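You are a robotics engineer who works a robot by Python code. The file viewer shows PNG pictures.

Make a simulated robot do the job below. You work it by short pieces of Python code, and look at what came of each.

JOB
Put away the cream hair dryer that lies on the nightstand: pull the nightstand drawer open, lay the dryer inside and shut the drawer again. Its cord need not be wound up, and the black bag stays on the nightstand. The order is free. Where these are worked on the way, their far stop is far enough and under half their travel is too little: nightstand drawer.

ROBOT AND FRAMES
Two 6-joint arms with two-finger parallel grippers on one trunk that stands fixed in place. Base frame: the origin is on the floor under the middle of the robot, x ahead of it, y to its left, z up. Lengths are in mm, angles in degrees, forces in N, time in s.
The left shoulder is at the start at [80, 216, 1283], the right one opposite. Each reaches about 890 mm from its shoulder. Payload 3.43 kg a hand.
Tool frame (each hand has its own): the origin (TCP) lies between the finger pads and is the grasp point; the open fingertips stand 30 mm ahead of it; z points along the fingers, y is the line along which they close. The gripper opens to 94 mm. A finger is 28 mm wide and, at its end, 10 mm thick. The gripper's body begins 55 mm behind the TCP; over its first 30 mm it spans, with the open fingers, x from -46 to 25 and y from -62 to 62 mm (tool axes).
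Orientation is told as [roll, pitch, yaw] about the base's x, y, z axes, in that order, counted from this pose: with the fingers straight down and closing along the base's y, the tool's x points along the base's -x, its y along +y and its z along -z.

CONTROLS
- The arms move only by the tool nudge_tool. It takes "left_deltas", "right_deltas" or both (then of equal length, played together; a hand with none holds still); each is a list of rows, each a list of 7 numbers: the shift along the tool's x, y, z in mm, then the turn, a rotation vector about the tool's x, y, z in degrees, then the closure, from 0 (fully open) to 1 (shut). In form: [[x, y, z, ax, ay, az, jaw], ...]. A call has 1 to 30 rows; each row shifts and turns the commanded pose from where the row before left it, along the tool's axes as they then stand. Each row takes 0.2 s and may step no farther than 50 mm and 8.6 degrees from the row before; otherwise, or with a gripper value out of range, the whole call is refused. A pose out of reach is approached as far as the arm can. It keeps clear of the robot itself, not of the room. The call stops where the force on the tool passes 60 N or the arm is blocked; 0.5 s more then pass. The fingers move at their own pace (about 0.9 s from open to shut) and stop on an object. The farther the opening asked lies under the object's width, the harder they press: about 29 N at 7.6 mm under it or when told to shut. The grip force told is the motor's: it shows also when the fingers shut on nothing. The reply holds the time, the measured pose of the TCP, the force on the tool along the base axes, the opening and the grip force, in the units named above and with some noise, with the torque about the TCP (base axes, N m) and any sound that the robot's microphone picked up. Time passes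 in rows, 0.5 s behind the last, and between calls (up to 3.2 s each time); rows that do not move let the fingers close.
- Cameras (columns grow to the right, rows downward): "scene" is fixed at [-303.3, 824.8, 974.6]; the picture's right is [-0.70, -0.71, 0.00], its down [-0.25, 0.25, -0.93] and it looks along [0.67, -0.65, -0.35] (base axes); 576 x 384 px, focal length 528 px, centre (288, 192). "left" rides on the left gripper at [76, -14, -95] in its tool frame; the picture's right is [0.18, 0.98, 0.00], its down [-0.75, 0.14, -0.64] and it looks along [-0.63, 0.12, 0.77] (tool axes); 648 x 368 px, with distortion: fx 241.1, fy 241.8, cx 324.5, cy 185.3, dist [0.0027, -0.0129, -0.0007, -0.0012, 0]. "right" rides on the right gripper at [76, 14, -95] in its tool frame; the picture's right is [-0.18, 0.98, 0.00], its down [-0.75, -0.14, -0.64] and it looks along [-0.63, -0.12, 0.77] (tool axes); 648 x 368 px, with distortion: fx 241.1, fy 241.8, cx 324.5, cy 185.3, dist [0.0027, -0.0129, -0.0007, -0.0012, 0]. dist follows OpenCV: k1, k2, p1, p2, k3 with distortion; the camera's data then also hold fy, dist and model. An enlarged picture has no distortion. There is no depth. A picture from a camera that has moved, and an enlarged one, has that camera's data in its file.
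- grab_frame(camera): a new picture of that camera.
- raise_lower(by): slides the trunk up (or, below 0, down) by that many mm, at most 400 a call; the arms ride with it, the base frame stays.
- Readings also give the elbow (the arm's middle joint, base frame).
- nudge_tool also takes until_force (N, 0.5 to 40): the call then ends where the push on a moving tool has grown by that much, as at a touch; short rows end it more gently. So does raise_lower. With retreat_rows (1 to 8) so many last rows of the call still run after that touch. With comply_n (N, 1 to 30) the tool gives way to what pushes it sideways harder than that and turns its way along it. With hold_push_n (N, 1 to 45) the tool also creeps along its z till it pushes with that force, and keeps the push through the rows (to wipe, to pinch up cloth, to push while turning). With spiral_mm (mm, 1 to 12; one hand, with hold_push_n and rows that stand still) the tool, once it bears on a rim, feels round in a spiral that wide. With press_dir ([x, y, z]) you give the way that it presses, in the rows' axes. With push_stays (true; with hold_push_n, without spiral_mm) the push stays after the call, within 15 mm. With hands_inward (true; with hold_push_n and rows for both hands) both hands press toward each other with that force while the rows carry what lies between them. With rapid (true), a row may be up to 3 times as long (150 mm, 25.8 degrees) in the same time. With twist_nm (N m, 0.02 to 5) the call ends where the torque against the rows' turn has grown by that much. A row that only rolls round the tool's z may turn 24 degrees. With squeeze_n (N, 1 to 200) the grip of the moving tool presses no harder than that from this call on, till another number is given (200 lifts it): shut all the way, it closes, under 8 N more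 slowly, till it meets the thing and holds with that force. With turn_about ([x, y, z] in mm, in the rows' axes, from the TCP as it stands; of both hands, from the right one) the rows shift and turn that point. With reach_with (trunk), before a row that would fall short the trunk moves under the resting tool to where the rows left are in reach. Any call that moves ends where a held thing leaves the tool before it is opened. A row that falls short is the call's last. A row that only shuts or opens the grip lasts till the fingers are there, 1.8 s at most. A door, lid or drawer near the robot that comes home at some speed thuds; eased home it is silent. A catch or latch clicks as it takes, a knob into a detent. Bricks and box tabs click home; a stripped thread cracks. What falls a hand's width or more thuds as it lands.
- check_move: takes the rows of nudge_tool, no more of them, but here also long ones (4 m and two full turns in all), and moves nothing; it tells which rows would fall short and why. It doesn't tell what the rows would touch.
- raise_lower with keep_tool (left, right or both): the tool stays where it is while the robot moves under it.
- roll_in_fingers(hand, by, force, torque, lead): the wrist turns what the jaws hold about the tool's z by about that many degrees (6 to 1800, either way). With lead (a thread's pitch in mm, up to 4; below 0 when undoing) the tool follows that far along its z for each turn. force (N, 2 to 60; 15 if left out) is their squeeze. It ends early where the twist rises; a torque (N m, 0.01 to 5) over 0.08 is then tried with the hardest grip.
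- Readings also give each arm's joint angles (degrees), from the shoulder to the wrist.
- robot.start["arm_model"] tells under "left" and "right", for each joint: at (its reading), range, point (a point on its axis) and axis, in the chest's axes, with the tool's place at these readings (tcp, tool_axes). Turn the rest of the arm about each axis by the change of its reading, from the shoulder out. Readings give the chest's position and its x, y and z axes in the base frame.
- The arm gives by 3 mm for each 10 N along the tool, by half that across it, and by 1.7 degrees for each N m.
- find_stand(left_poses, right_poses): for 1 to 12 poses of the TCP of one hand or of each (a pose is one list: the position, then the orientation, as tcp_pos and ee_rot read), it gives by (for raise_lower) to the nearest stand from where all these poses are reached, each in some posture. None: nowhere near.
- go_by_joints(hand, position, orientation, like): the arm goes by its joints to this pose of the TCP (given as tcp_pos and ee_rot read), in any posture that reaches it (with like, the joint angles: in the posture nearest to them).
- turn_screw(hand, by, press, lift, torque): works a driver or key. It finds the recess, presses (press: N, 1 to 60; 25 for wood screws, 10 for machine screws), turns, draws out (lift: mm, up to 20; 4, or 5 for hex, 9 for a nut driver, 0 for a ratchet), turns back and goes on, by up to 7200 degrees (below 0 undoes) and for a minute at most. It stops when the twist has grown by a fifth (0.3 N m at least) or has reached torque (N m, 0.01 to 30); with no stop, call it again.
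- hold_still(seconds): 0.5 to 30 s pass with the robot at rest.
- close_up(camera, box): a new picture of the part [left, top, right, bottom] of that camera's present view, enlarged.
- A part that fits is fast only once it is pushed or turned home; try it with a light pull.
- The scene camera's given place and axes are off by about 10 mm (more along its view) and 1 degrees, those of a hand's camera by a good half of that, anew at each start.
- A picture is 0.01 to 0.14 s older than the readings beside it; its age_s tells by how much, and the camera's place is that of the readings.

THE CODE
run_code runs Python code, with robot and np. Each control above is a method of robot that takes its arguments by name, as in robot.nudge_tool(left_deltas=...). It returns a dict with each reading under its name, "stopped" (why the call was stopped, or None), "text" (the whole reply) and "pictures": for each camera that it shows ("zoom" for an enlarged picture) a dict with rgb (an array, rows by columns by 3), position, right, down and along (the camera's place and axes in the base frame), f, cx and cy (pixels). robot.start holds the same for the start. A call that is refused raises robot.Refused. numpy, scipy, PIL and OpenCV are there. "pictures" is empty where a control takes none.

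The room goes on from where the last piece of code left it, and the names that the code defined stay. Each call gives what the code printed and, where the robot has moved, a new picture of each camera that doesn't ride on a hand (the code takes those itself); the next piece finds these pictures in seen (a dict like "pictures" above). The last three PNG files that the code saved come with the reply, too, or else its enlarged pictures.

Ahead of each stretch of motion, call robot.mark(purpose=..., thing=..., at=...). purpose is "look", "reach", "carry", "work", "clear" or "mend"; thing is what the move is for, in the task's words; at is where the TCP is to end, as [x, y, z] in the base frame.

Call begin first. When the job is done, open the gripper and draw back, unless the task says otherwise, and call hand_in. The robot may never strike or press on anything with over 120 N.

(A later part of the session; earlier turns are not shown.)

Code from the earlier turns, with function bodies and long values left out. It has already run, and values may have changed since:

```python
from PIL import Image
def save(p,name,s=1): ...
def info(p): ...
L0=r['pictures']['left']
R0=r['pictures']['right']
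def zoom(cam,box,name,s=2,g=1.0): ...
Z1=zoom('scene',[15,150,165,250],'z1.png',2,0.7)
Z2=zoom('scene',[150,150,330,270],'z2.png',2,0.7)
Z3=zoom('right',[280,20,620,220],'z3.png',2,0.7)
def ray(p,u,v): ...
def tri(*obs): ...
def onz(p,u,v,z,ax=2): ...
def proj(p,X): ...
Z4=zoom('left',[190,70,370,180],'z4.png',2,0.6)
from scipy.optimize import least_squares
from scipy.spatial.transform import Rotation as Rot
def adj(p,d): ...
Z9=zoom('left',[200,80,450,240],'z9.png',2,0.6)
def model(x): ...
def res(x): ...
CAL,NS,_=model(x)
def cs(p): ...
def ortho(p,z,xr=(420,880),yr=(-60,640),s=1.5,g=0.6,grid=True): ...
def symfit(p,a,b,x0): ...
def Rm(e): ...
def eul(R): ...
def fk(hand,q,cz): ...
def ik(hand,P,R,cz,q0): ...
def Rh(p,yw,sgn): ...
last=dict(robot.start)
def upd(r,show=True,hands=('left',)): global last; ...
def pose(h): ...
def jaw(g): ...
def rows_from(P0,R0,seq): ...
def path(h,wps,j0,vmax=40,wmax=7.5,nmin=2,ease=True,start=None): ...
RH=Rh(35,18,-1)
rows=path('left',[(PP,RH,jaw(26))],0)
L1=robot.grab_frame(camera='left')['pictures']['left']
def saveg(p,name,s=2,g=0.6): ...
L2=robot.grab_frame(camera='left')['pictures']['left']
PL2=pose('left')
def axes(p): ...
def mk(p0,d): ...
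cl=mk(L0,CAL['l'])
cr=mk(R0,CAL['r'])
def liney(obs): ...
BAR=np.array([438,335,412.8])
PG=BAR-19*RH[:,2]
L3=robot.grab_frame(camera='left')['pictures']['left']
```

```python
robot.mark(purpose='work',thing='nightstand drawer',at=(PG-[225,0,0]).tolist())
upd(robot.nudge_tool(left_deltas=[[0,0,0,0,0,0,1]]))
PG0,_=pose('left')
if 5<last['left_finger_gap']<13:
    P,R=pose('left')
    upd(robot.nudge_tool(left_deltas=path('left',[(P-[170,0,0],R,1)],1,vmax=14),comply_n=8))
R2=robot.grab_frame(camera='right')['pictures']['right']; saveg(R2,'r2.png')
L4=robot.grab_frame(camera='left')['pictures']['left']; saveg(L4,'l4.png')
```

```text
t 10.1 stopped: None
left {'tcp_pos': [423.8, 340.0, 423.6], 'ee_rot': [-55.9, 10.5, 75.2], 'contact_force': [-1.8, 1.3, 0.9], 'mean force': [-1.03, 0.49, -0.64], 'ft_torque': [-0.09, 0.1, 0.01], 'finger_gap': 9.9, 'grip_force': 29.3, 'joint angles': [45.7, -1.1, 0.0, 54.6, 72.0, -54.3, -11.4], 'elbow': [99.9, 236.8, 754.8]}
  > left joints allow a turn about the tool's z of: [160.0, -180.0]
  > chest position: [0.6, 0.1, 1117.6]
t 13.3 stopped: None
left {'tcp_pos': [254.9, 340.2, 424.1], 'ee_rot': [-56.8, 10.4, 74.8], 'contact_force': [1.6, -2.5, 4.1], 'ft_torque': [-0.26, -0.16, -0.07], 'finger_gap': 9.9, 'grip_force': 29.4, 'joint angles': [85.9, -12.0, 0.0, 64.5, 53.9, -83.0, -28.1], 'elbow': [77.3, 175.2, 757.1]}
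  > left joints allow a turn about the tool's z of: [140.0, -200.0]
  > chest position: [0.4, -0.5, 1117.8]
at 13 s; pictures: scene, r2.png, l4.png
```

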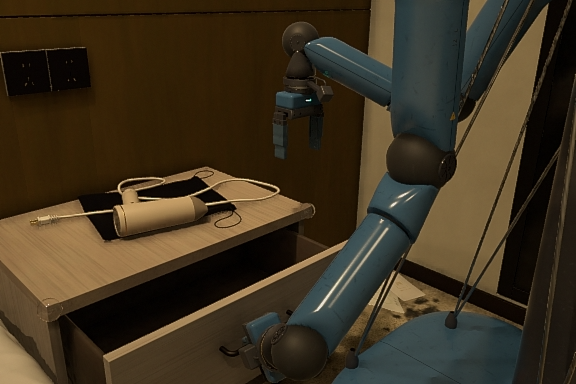

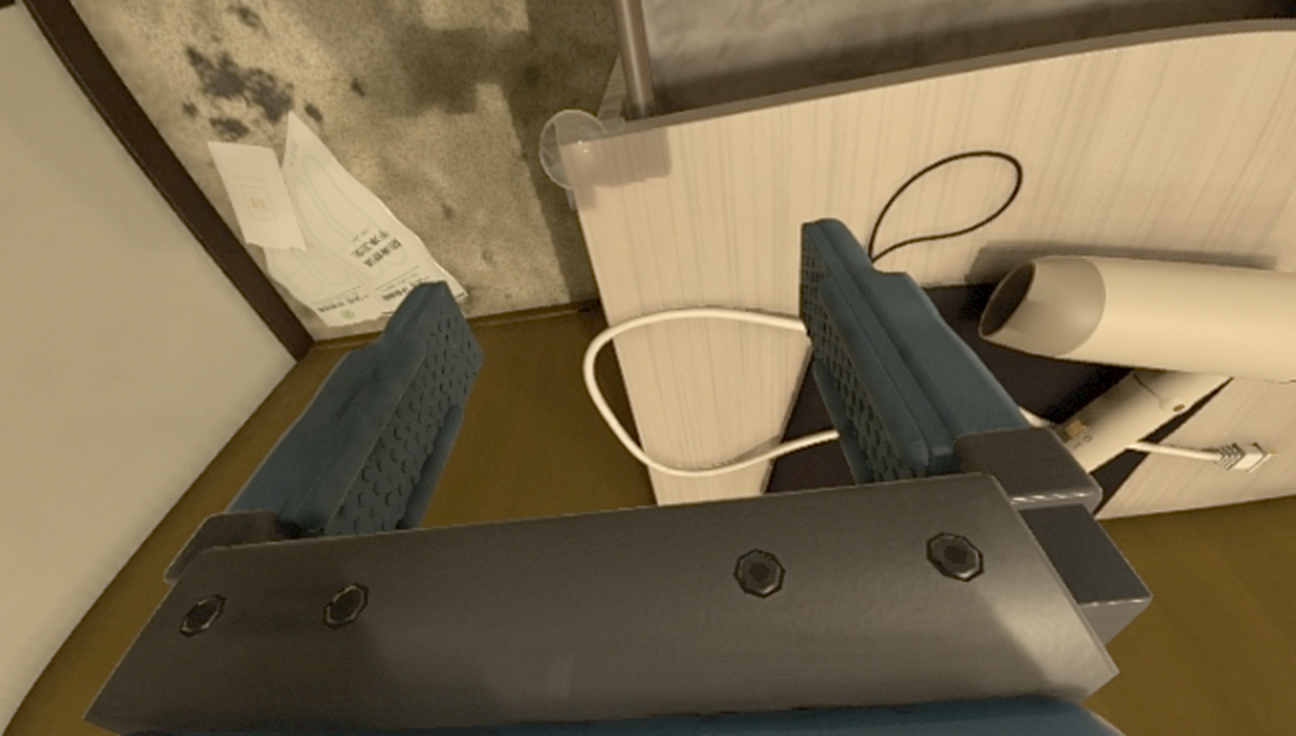

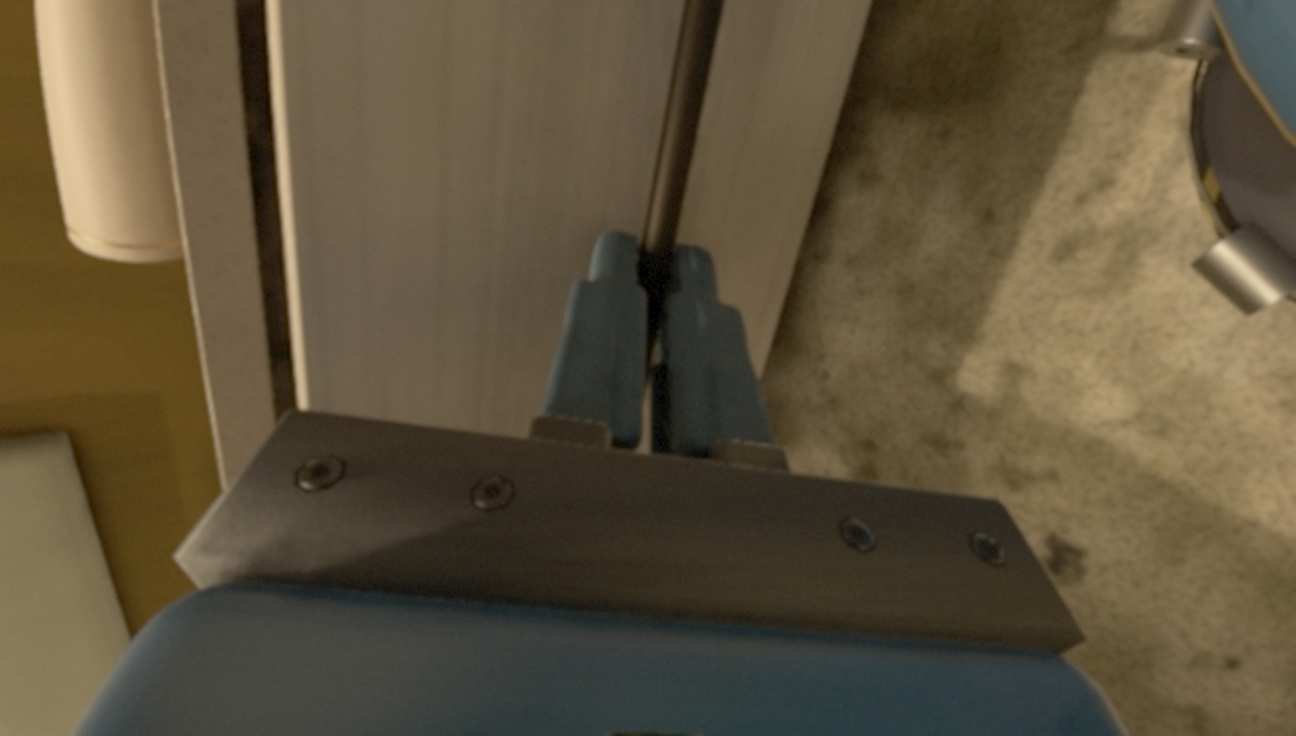

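```python
P,R=pose('left')
robot.mark(purpose='work',thing='nightstand drawer',at=(PG0-[228,0,0]).tolist())
upd(robot.nudge_tool(left_deltas=path('left',[(np.array([PG0[0]-228,P[1],P[2]+0.5]),R,1)],1,vmax=10),until_force=10))
L5=robot.grab_frame(camera='left')['pictures']['left']; saveg(L5,'l5.png')
Zg=zoom('scene',[30,180,400,384],'zg.png',2,0.45)
```

```text
t 16.1 stopped: None
left {'tcp_pos': [196.0, 340.9, 422.7], 'ee_rot': [-56.7, 10.4, 75.1], 'contact_force': [2.2, -1.8, 1.5], 'ft_torque': [-0.17, -0.14, 0.01], 'finger_gap': 9.9, 'grip_force': 28.9, 'joint angles': [103.6, -11.5, 0.0, 64.2, 43.5, -93.4, -37.1], 'elbow': [87.1, 180.2, 757.5]}
  > left joints allow a turn about the tool's z of: [130.0, -210.0]
  > chest position: [0.5, -0.5, 1117.7]
{'position': [-303.3, 824.8, 974.6], 'right': [-0.7005, -0.7136, 0.0], 'down': [-0.2533, 0.2486, -0.9349], 'along': [0.6672, -0.6549, -0.3549], 'f': 821.2, 'cx': 401.6, 'cy': 85.1, 'age_s': 0.039} (384, 576, 3)
at 16 s; pictures: scene, l5.png, zg.png
```

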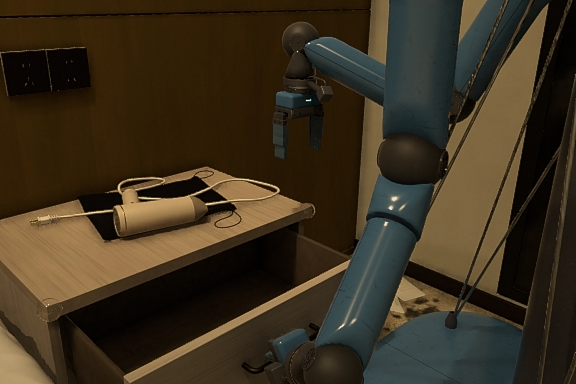

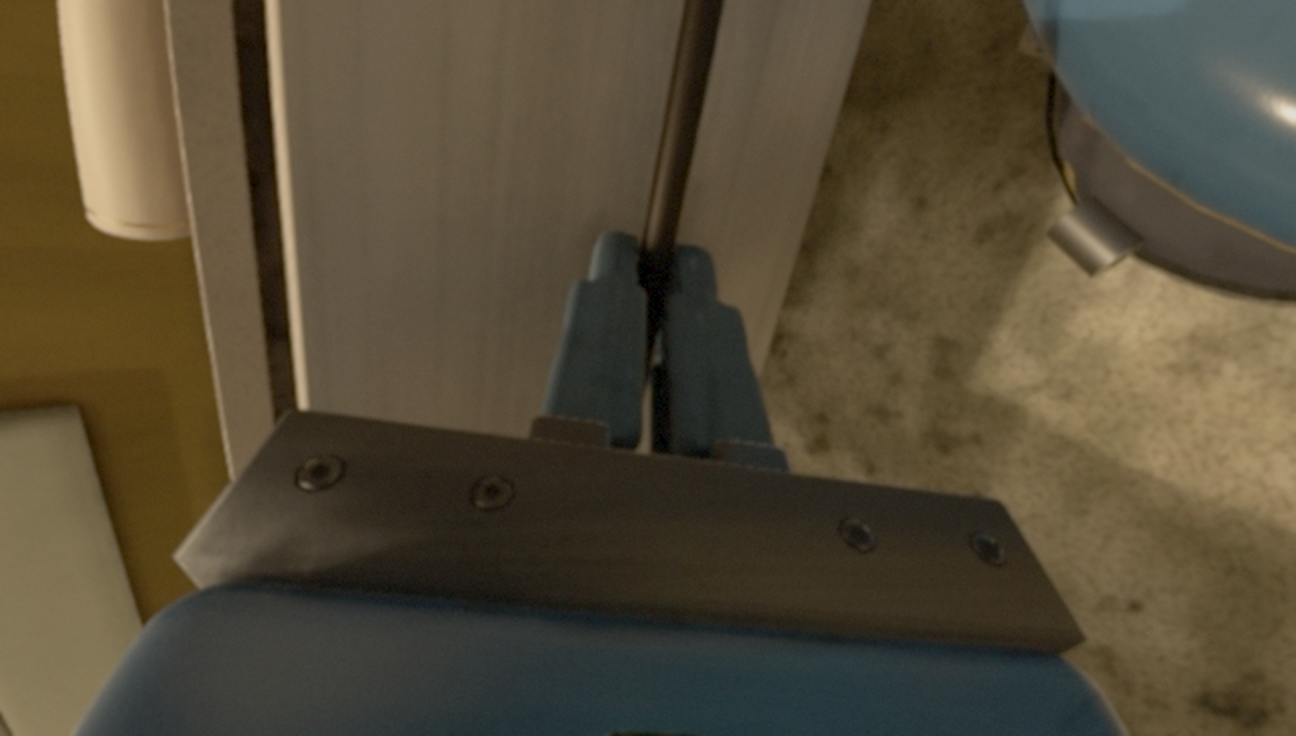

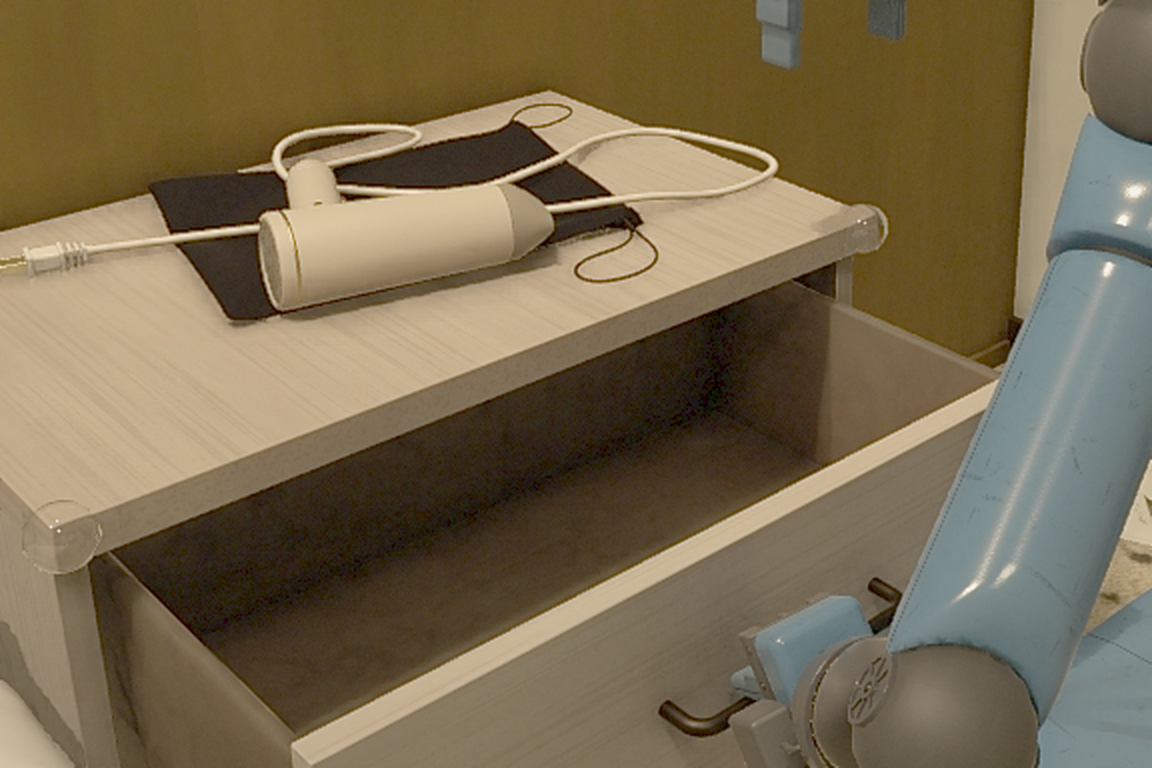

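```python
g=cs(Zg)
print('front panel top-left outer',onz(g,307/2,760/2,238,0),'inner',onz(g,292/2,745/2,492))
for z in (460,470,480,490):
    print(z,'left side top',onz(g,108/2,553/2,z),onz(g,296/2,738/2,z),'right side',onz(g,835/2,300/2,z),onz(g,995/2,377/2,z))
for z in (310,320,330): print(z,'floor corner',onz(g,712/2,408/2,z),onz(g,820/2,463/2,z),'back',onz(g,205/2,635/2,z))
Zh=zoom('scene',[220,200,370,300],'zh.png',2,0.4)
Zi=zoom('scene',[30,284,180,384],'zi.png',2,0.4)
# barrel cylinder from silhouettes
sil=[(cr(Z3),700,241),(cr(Z3),1005,258),(cr(Z3),665,370),(cr(Z3),945,401),(cs(Z1),815,422),(cs(Z1),1145,380),(cs(Z1),850,662),(cs(Z1),1145,597),(cs(Z2),250,297),(cs(Z2),275,457),
     (cl(Z9),296,510),(cl(Z9),625,613),(cl(L2),77,5),(cl(L2),107,230)]
def fr(x):
    c=np.array([x[0],330,x[1]]); a=np.array([x[2],1,x[3]]); a/=np.linalg.norm(a); r=[]
    for p,u,v in sil:
        o,d=ray(p,u/2,v/2); n=np.cross(a,d); n/=np.linalg.norm(n); r.append(abs(n@(o-c))-x[4])
    return r
s=least_squares(fr,[580,558,0.25,0,30]); print(s.x,np.array(s.fun),np.degrees(np.arctan(s.x[2])))
BC=np.array([s.x[0],330,s.x[1]]); BA=np.array([s.x[2],1,s.x[3]]); BA/=np.linalg.norm(BA)
print('rear centre',onz(cs(Z1),782/2,550/2,BC[2]),'nozzle',onz(cr(Z3),598/2,298/2,BC[2]))
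```

```text
front panel top-left outer [238.  579.  497.7] inner [257.3 576.  492. ]
460 left side top [502.5 555.3 460. ] [296.8 555.7 460. ] right side [455.5  32.7 460. ] [298.2  40.1 460. ]
470 left side top [487.1 560.6 470. ] [285.4 560.9 470. ] right side [441.  48. 470.] [286.7  55.2 470. ]
480 left side top [471.7 565.9 480. ] [273.9 566.2 480. ] right side [426.5  63.2 480. ] [275.3  70.4 480. ]
490 left side top [456.3 571.1 490. ] [262.4 571.5 490. ] right side [412.   78.5 490. ] [263.8  85.5 490. ]
310 floor corner [597.5  28.  310. ] [474.6  24.8 310. ] back [599.3 470.1 310. ]
320 floor corner [584.1  40.  320. ] [463.1  36.8 320. ] back [585.9 475.4 320. ]
330 floor corner [570.7  51.9 330. ] [451.5  48.8 330. ] back [572.5 480.8 330. ]
{'position': [-303.3, 824.8, 974.6], 'right': [-0.7005, -0.7136, 0.0], 'down': [-0.2533, 0.2486, -0.9349], 'along': [0.6672, -0.6549, -0.3549], 'f': 2025.7, 'cx': 261.1, 'cy': -30.7, 'age_s': 0.039} (384, 576, 3)
{'position': [-303.3, 824.8, 974.6], 'right': [-0.7005, -0.7136, 0.0], 'down': [-0.2533, 0.2486, -0.9349], 'along': [0.6672, -0.6549, -0.3549], 'f': 2025.7, 'cx': 990.7, 'cy': -353.3, 'age_s': 0.039} (384, 576, 3)
[583.15 552.05   0.23   0.03  28.96] [-0.41  1.45 -2.12  2.95  1.88 -0.45  2.37 -0.39 -2.13 -2.53 -1.54  1.16 -1.16  0.94] 13.142600223752348
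rear centre [603.6 395.6 552. ] nozzle [554.  221.1 552. ]
at 16 s; pictures: zh.png, zi.png
```

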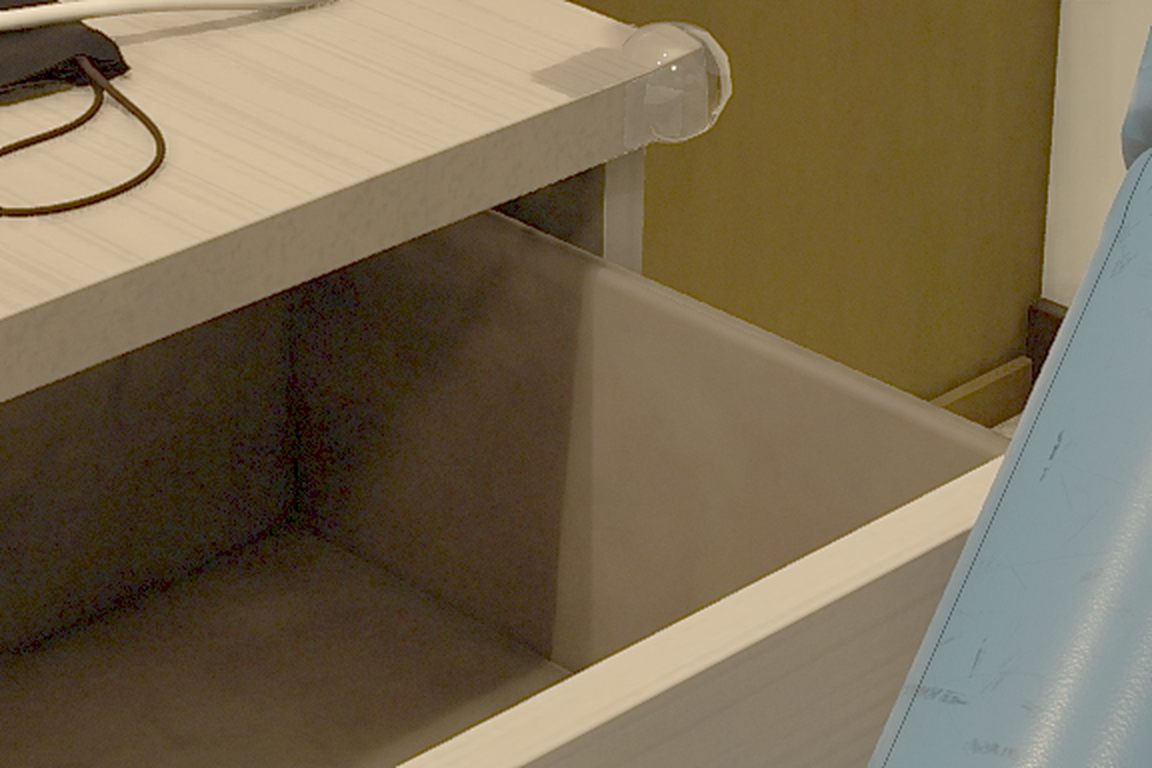

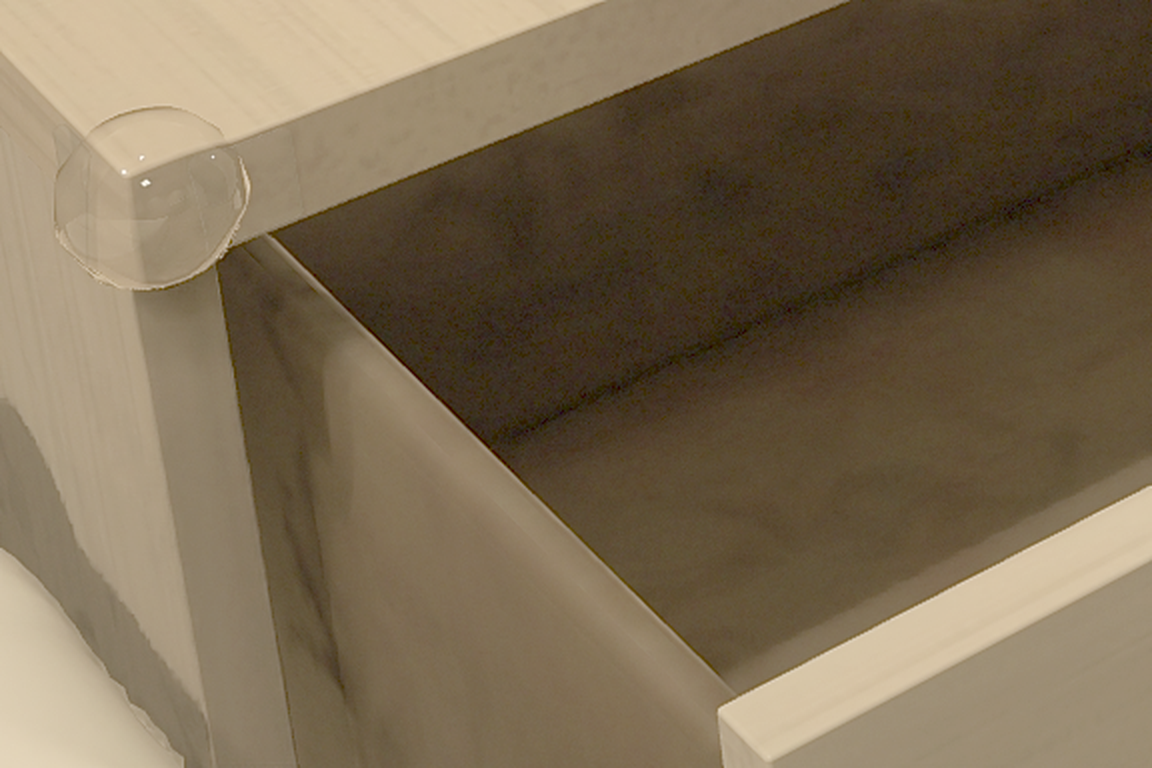

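```python
P,R=pose('left')
RD=Rm([0,0,76.5]); GD=BC+BA*(-22); print(GD)
wps=[(P-24*R[:,2]+[0,3,0],Rh(40,18,-1),jaw(24)),([182,358,515],Rh(56,13,-1),jaw(28)),([265,348,600],Rm([-17,3,76]),jaw(60)),([440,325,650],Rm([-6,0,76]),0),([GD[0],GD[1],645],RD,0)]
rows=path('left',wps,jaw(24),vmax=35); print(len(rows))
c=robot.check_move(left_deltas=rows); print(c['text'])
if 'every row' in c['text']:
    robot.mark(purpose='clear',thing='nightstand drawer',at=wps[0][0].tolist())
    upd(robot.nudge_tool(left_deltas=[[0,0,0,0,0,0,jaw(24)]]))
    robot.mark(purpose='reach',thing='cream hair dryer',at=GD.tolist())
    upd(robot.nudge_tool(left_deltas=path('left',wps,jaw(24),vmax=35)))
    L6=robot.grab_frame(camera='left')['pictures']['left']; saveg(L6,'l6.png')
    R3=robot.grab_frame(camera='right')['pictures']['right']; saveg(R3,'r3.png')
```

```text
[578.15 308.59 551.31]
18
left hand would fall short: row 2, 3, 4, 5, 6, 7, 8, 9, 10, 11, 12, 13, 14, 15, 16, 17, 18 (row 2: the arm would meet the robot's body; short by 16.0 mm and 5.0 degrees; another posture of the arm reaches the last pose; with reach_with the robot looks for a place from which the rows are in reach)
at 16 s; pictures: scene
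```

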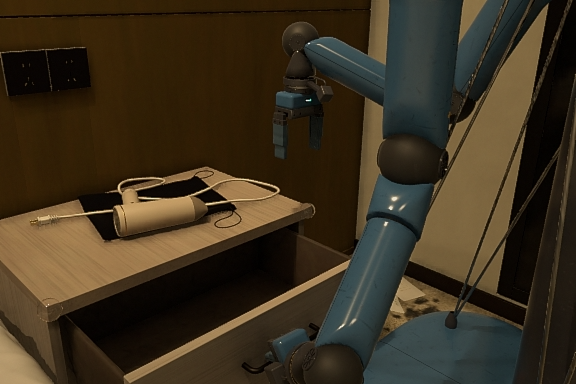

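```python
def sim(h,rows,cz=None,show=True):
    P,R=pose(h); q=last[h+'_joint angles']; cz=cz or last['chest position'][2]
    for i,r in enumerate(rows):
        P=P+R@np.array(r[:3]); R=R@Rot.from_rotvec(np.radians(r[3:6])).as_matrix()
        q,e=ik(h,P,R,cz,q); pts=fk(h,q,cz)[2]
        if show: print(i+1,P.round(),q.round(),round(e,1),'elb',pts[3].round(),'wr',pts[5].round())
sim('left',rows[:8])
P,R=pose('left')
wps=[(P-22*R[:,2]+[0,6,0],Rh(37,21,-1),jaw(24)),([185,400,515],Rh(52,24,-1),jaw(28)),([290,390,595],Rh(70,16,-1),jaw(60)),([450,340,645],Rm([-6,3,77]),0),([GD[0],GD[1],645],RD,0)]
rows=path('left',wps,jaw(24),vmax=35); sim('left',rows)
c=robot.check_move(left_deltas=rows); print(c['text'])
```

```text
1 [183. 348. 429.] [105. -12.   0.  68.  41. -95. -35.] 0.0 elb [ 90. 177. 756.] wr [ 28. 411. 547.]
2 [177. 354. 447.] [103. -16.   0.  79.  38. -96. -28.] 0.0 elb [ 94. 155. 759.] wr [ 34. 414. 581.]
3 [179. 357. 483.] [ 98. -21.   0.  93.  36. -96. -18.] 0.0 elb [ 94. 122. 766.] wr [ 51. 410. 634.]
4 [182. 358. 517.] [ 93. -25.   0. 105.  32. -96.  -8.] 0.0 elb [ 85.  98. 773.] wr [ 71. 404. 683.]
5 [195. 357. 545.] [ 84. -27.   0. 113.  29. -95.  -0.] 0.0 elb [ 66.  85. 778.] wr [100. 398. 721.]
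6 [221. 354. 571.] [ 71. -28.   0. 120.  25. -94.  11.] 0.0 elb [ 35.  88. 780.] wr [141. 389. 756.]
7 [250. 350. 592.] [ 57. -26.   0. 124.  20. -95.  23.] 0.0 elb [ 11. 111. 776.] wr [186. 378. 784.]
8 [278. 346. 606.] [ 47. -23.   0. 126.  15. -97.  32.] 0.0 elb [  7. 138. 769.] wr [225. 369. 803.]
1 [184. 348. 429.] [105. -11.   0.  65.  41. -96. -36.] 0.0 elb [ 87. 186. 755.] wr [ 27. 417. 542.]
2 [179. 363. 446.] [102. -11.   0.  71.  39. -99. -30.] 0.0 elb [ 86. 185. 755.] wr [ 32. 438. 567.]
3 [181. 385. 477.] [  98.  -11.    0.   81.   38. -102.  -20.] 0.0 elb [ 84. 181. 755.] wr [ 47. 464. 611.]
4 [184. 399. 508.] [  93.  -12.    0.   90.   36. -106.  -10.] 0.0 elb [ 82. 179. 755.] wr [ 65. 482. 653.]
5 [194. 400. 533.] [  89.  -14.    0.   98.   34. -107.   -2.] 0.0 elb [ 79. 166. 757.] wr [ 86. 478. 689.]
6 [219. 398. 556.] [  80.  -15.    0.  105.   33. -106.    8.] 0.0 elb [ 70. 156. 759.] wr [123. 469. 722.]
7 [252. 394. 576.] [  70.  -15.    0.  111.   30. -104.   21.] 0.0 elb [ 59. 159. 759.] wr [169. 459. 752.]
8 [285. 391. 593.] [  60.  -14.    0.  114.   27. -103.   33.] 0.0 elb [ 55. 173. 757.] wr [216. 448. 777.]
9 [315. 385. 606.] [  51.  -11.    0.  115.   23. -104.   40.] 0.0 elb [ 58. 188. 755.] wr [255. 436. 796.]
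10 [345. 376. 620.] [  43.   -9.    0.  116.   19. -105.   46.] 0.0 elb [ 67. 204. 754.] wr [295. 419. 814.]
11 [376. 365. 631.] [  36.   -5.    0.  115.   15. -106.   51.] 0.0 elb [ 84. 219. 754.] wr [336. 400. 829.]
12 [408. 354. 640.] [  29.   -1.    0.  113.   11. -108.   55.] 0.0 elb [108. 231. 755.] wr [377. 380. 841.]
13 [440. 343. 645.] [  23.    4.    0.  109.    7. -109.   57.] 0.0 elb [136. 240. 759.] wr [419. 361. 848.]
14 [472. 334. 645.] [  19.    9.    0.  103.    5. -109.   60.] 0.0 elb [166. 245. 765.] wr [457. 347. 849.]
15 [505. 326. 645.] [  16.   13.    0.   97.    3. -108.   62.] 0.0 elb [196. 249. 774.] wr [494. 334. 850.]
16 [538. 318. 645.] [  13.   19.    0.   89.    2. -107.   64.] 0.0 elb [227. 250. 787.] wr [532. 322. 850.]
17 [565. 312. 645.] [  11.   23.    0.   82.    1. -105.   65.] 0.0 elb [253. 251. 800.] wr [563. 313. 850.]
18 [578. 309. 645.] [  11.   26.    0.   79.    0. -104.   66.] 0.0 elb [267. 250. 807.] wr [578. 309. 850.]
left hand would fall short: row 6, 7, 8, 9, 10, 11, 12, 13, 14, 15, 16, 17, 18 (row 6: the arm would meet the robot's body; short by 28.0 mm and 4.0 degrees; another posture of the arm reaches the last pose; with reach_with the robot looks for a place from which the rows are in reach)
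at 16 s; pictures: scene
```

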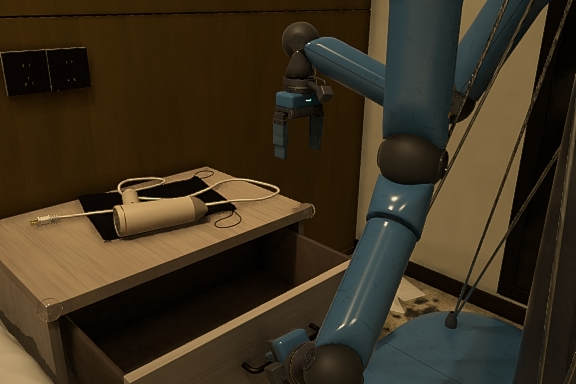

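```python
wps=[(P-22*R[:,2]+[0,6,0],Rh(37,21,-1),jaw(24)),([185,415,515],Rh(52,24,-1),jaw(28)),([295,408,592],Rh(70,16,-1),jaw(60)),([450,350,645],Rm([-6,3,77]),0),([GD[0],GD[1],645],RD,0)]
rows=path('left',wps,jaw(24),vmax=35)
c=robot.check_move(left_deltas=rows); print(c['text'])
if 'every row' in c['text']:
    robot.mark(purpose='clear',thing='nightstand drawer',at=wps[0][0].tolist())
    upd(robot.nudge_tool(left_deltas=[[0,0,0,0,0,0,jaw(24)]]))
    robot.mark(purpose='reach',thing='cream hair dryer',at=GD.tolist())
    upd(robot.nudge_tool(left_deltas=path('left',wps,jaw(24),vmax=35)))
    L6=robot.grab_frame(camera='left')['pictures']['left']; saveg(L6,'l6.png')
    R3=robot.grab_frame(camera='right')['pictures']['right']; saveg(R3,'r3.png')
```

```text
left hand would fall short: row 8, 9, 10, 11, 12, 13, 14, 15, 16, 17 (row 8: the arm would meet the robot's body; short by 39.0 mm and 5.0 degrees; another posture of the arm reaches the last pose; with reach_with the robot looks for a place from which the rows are in reach)
at 16 s; pictures: scene
```

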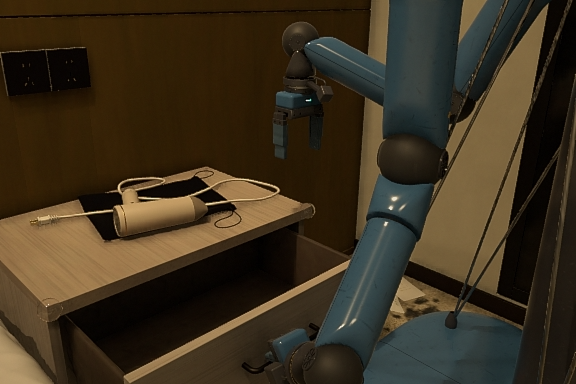

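```python
sim('left',rows[:11])
for y2,y3,yw,z3 in [(415,425,16,585),(425,430,12,585),(430,435,8,585),(420,420,16,575)]:
    wps=[(P-22*R[:,2]+[0,6,0],Rh(37,21,-1),jaw(24)),([185,y2,512],Rh(52,yw+6,-1),jaw(28)),([295,y3,z3],Rh(70,yw,-1),jaw(60)),([450,360,640],Rm([-6,3,77]),0),([GD[0],GD[1],645],RD,0)]
    rows=path('left',wps,jaw(24),vmax=35)
    print(y2,y3,yw,z3,robot.check_move(left_deltas=rows)['text'][:200])
```

```text
1 [183. 348. 429.] [105. -11.   0.  66.  41. -96. -36.] 0.0 elb [ 87. 186. 755.] wr [ 27. 417. 542.]
2 [179. 365. 446.] [102. -10.   0.  71.  39. -99. -30.] 0.0 elb [ 86. 187. 755.] wr [ 32. 440. 567.]
3 [181. 392. 475.] [  98.  -10.    0.   79.   38. -102.  -20.] 0.0 elb [ 83. 189. 755.] wr [ 46. 471. 608.]
4 [183. 412. 504.] [  94.   -9.    0.   86.   36. -106.  -11.] 0.0 elb [ 81. 194. 754.] wr [ 62. 494. 648.]
5 [191. 415. 528.] [  90.  -11.    0.   94.   34. -107.   -4.] 0.0 elb [ 80. 183. 755.] wr [ 82. 494. 682.]
6 [215. 414. 550.] [  82.  -13.    0.  102.   33. -106.    6.] 0.0 elb [ 74. 172. 756.] wr [118. 486. 715.]
7 [250. 412. 570.] [  72.  -13.    0.  107.   31. -104.   19.] 0.0 elb [ 66. 174. 756.] wr [165. 477. 745.]
8 [285. 409. 588.] [  62.  -11.    0.  111.   27. -103.   30.] 0.0 elb [ 64. 186. 755.] wr [214. 468. 770.]
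9 [316. 404. 602.] [  54.   -9.    0.  112.   23. -104.   37.] 0.0 elb [ 68. 199. 754.] wr [255. 456. 791.]
10 [346. 395. 616.] [  46.   -7.    0.  113.   20. -105.   43.] 0.0 elb [ 77. 212. 754.] wr [295. 439. 810.]
11 [377. 381. 630.] [  38.   -3.    0.  113.   16. -106.   48.] 0.0 elb [ 92. 225. 754.] wr [336. 417. 827.]
415 425 16 585 every row is in reach
425 430 12 585 every row is in reach
430 435 8 585 left hand would fall short: row 6, 7, 8, 9, 10, 11, 12, 13, 14, 15, 16, 17, 18, 19 (row 6: the arm would meet the robot's body; short by 10.0 mm and 2.0 degrees; another posture of the arm reaches the
420 420 16 575 every row is in reach
at 16 s; pictures: scene
```

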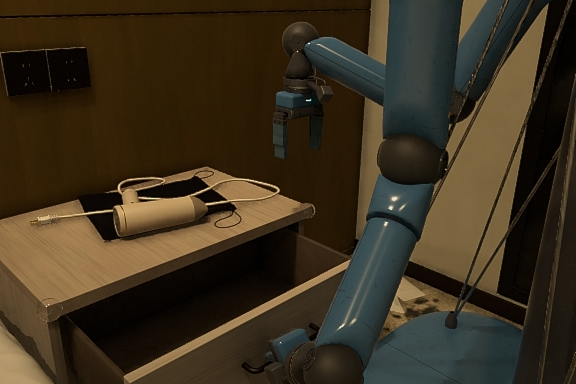

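```python
wps=[(P-22*R[:,2]+[0,6,0],Rh(37,21,-1),jaw(24)),([184,425,513],Rh(52,22,-1),jaw(28)),([295,435,583],Rh(70,16,-1),jaw(60)),([450,362,640],Rm([-6,3,77]),0),([GD[0],GD[1],645],RD,0)]
rows=path('left',wps,jaw(24),vmax=35)
c=robot.check_move(left_deltas=rows); print(c['text'])
if 'every row' in c['text']:
    robot.mark(purpose='clear',thing='nightstand drawer',at=wps[0][0].tolist())
    upd(robot.nudge_tool(left_deltas=[[0,0,0,0,0,0,jaw(24)]]))
    robot.mark(purpose='reach',thing='cream hair dryer',at=GD.tolist())
    upd(robot.nudge_tool(left_deltas=path('left',wps,jaw(24),vmax=35)))
    L6=robot.grab_frame(camera='left')['pictures']['left']; saveg(L6,'l6.png')
    R3=robot.grab_frame(camera='right')['pictures']['right']; saveg(R3,'r3.png')
```

```text
every row is in reach
t 16.9 stopped: None
left {'tcp_pos': [193.5, 341.5, 423.1], 'ee_rot': [-56.3, 10.1, 75.1], 'contact_force': [0.0, 0.1, 0.7], 'mean force': [1.31, -0.41, 0.67], 'ft_torque': [0.0, 0.03, -0.02], 'finger_gap': 24.1, 'grip_force': 0.0, 'joint angles': [103.6, -11.7, 0.0, 64.7, 43.3, -93.2, -37.0], 'elbow': [89.5, 180.5, 756.2]}
  > left joints allow a turn about the tool's z of: [130.0, -210.0]
  > chest position: [0.4, -0.3, 1117.7]
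t 21.1 stopped: None
left {'tcp_pos': [577.2, 307.9, 646.1], 'ee_rot': [-0.2, -0.1, 76.3], 'contact_force': [1.0, 0.6, 0.2], 'ft_torque': [-0.01, 0.02, 0.01], 'finger_gap': 93.7, 'grip_force': 0.1, 'joint angles': [10.5, 25.5, 0.0, 79.1, 0.1, -104.5, 65.9], 'elbow': [265.5, 250.1, 807.5]}
  > left joints allow a turn about the tool's z of: [230.0, -100.0]
  > chest position: [0.6, -0.4, 1117.7]
at 21 s; pictures: scene, l6.png, r3.png
```

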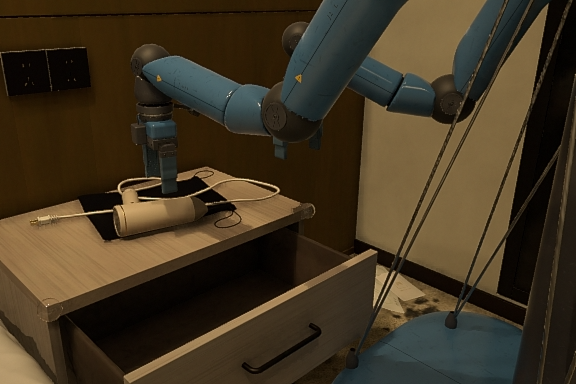

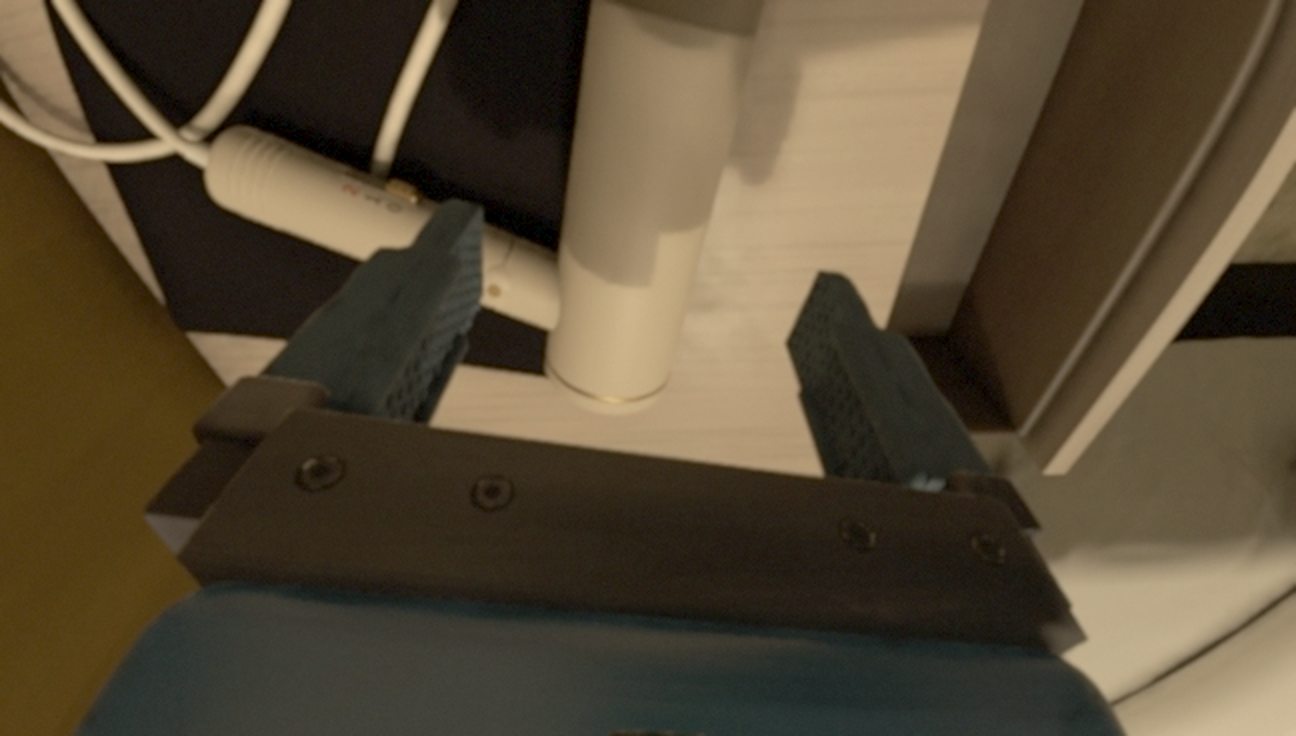

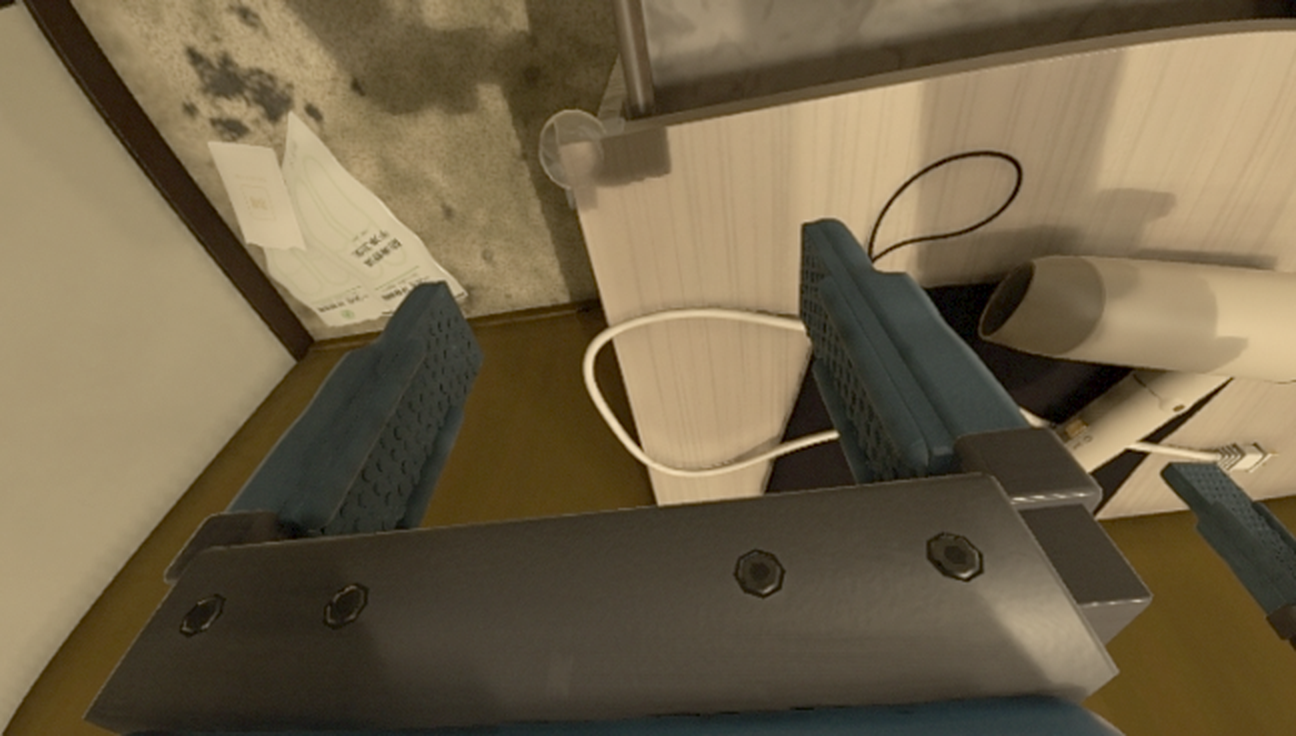

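```python
sil2=sil+[(cl(L6),590,5),(cl(L6),560,240),(cl(L6),546,360),(cl(L6),750,45),(cl(L6),700,250),(cl(L6),670,372),(cr(R3),1100,259),(cr(R3),1290,272),(cr(R3),1065,358),(cr(R3),1270,380)]
def fr(x):
    c=np.array([x[0],330,x[1]]); a=np.array([x[2],1,x[3]]); a/=np.linalg.norm(a); r=[]
    for p,u,v in sil2:
        o,d=ray(p,u/2,v/2); n=np.cross(a,d); n/=np.linalg.norm(n)
        t=np.linalg.lstsq(np.stack([a,-d],1),o-c,rcond=None)[0][0]
        r.append(abs(n@(o-c))-x[4]-x[5]*t)
    return r
s=least_squares(fr,[580,558,0.25,0,30,0]); print(s.x,np.array(s.fun),np.degrees(np.arctan(s.x[2])))
print('screw',tri((cl(L6),494/2,291/2),(cr(R3),1178/2,408/2),(cs(Z1),450,202)))
print('handle end',onz(cl(L6),207/2,157/2,548),'handle edges',[onz(cl(L6),u/2,v/2,550) for u,v in[(555,252),(552,330),(250,125),(222,208)]])
print('centre line',[onz(cl(L6),u/2,v/2,552) for u,v in[(670,25),(630,245),(608,366)]])
Image.fromarray(ortho(cl(L6),548,xr=(450,880),yr=(180,480),s=2)).save('o3.png')
```

```text
[586.58 550.13   0.25   0.03  29.61   0.03] [ 3.15  2.3  -2.28 -2.58  0.17  0.42 -0.34 -0.72  0.35 -0.94  0.96 -0.    1.29  1.38  0.92  1.73  1.77 -2.18 -2.2  -2.25 -0.01  0.28 -0.25 -0.95] 13.851832961850183
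screw (array([644.4, 338.4, 565.1]), [1.4, 1.5, 0.7])
handle end [748.6 283.3 548. ] handle edges [array([620.4, 328.3, 550. ]), array([629.1, 369.1, 550. ]), array([723.4, 272.9, 550. ]), array([753.2, 302.6, 550. ])]
centre line [array([569.3, 250.9, 552. ]), array([587.8, 325.6, 552. ]), array([604. , 391.3, 552. ])]
at 21 s; pictures: o3.png
```

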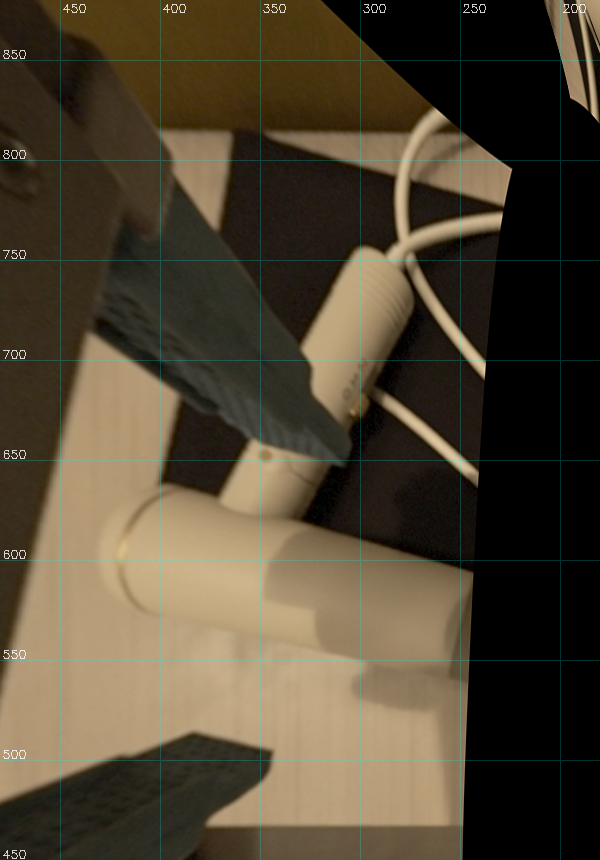

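```python
GD=np.array([582,305,565.]); RD=Rm([0,0,76.2])
robot.mark(purpose='reach',thing='cream hair dryer',at=GD.tolist())
r=upd(robot.nudge_tool(left_deltas=path('left',[(GD+[0,0,45],RD,jaw(84)),(GD,RD,jaw(82))],0,vmax=18)))
if r['stopped'] is None and np.linalg.norm(r['left_contact_force'])<5:
    r=upd(robot.nudge_tool(left_deltas=[[0,0,0,0,0,0,1]]))
    PGD=pose('left')
    L7=robot.grab_frame(camera='left')['pictures']['left']; saveg(L7,'l7.png')
    if 50<r['left_finger_gap']<66:
        robot.mark(purpose='carry',thing='cream hair dryer',at=[340,300,370])
        upd(robot.nudge_tool(left_deltas=path('left',[(GD+[-3,0,50],RD,1)],1,vmax=14)))
        L8=robot.grab_frame(camera='left')['pictures']['left']; saveg(L8,'l8.png')
Zj=zoom('scene',[10,120,310,290],'zj.png',2,0.6)
```

```text
t 23.0 stopped: None
left {'tcp_pos': [584.4, 305.0, 564.4], 'ee_rot': [-0.1, 0.0, 76.3], 'contact_force': [-0.3, 0.5, -0.5], 'ft_torque': [0.0, -0.02, -0.01], 'finger_gap': 81.8, 'grip_force': 0.0, 'joint angles': [10.2, 26.6, 0.0, 62.7, 0.1, -89.3, 66.2], 'elbow': [273.5, 248.8, 812.7]}
  > left joints allow a turn about the tool's z of: [230.0, -100.0]
  > chest position: [0.6, -0.3, 1117.7]
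t 24.6 stopped: None
left {'tcp_pos': [583.9, 304.7, 564.9], 'ee_rot': [0.0, 0.1, 76.5], 'contact_force': [-0.3, 0.5, 1.3], 'mean force': [-0.51, -0.06, 0.35], 'ft_torque': [0.02, 0.04, -0.02], 'finger_gap': 57.3, 'grip_force': 28.8, 'joint angles': [10.1, 26.6, 0.0, 62.8, 0.1, -89.5, 66.3], 'elbow': [273.5, 248.8, 812.7]}
  > left joints allow a turn about the tool's z of: [230.0, -100.0]
  > chest position: [0.4, -0.4, 1117.7]
t 26.3 stopped: None
left {'tcp_pos': [578.3, 305.1, 614.5], 'ee_rot': [0.2, 0.1, 75.9], 'contact_force': [0.1, 0.0, -3.9], 'ft_torque': [-0.02, 0.11, 0.0], 'finger_gap': 57.3, 'grip_force': 28.4, 'joint angles': [10.2, 25.2, 0.0, 74.1, -0.1, -99.4, 65.7], 'elbow': [265.3, 248.8, 806.9]}
  > left joints allow a turn about the tool's z of: [230.0, -100.0]
  > chest position: [2.0, -1.2, 1119.5]
{'position': [-303.3, 824.8, 974.6], 'right': [-0.7005, -0.7136, 0.0], 'down': [-0.2533, 0.2486, -0.9349], 'along': [0.6672, -0.6549, -0.3549], 'f': 1012.8, 'cx': 533.8, 'cy': 167.0, 'age_s': 0.031} (384, 576, 3)
at 26 s; pictures: scene, l7.png, l8.png, zj.png
```

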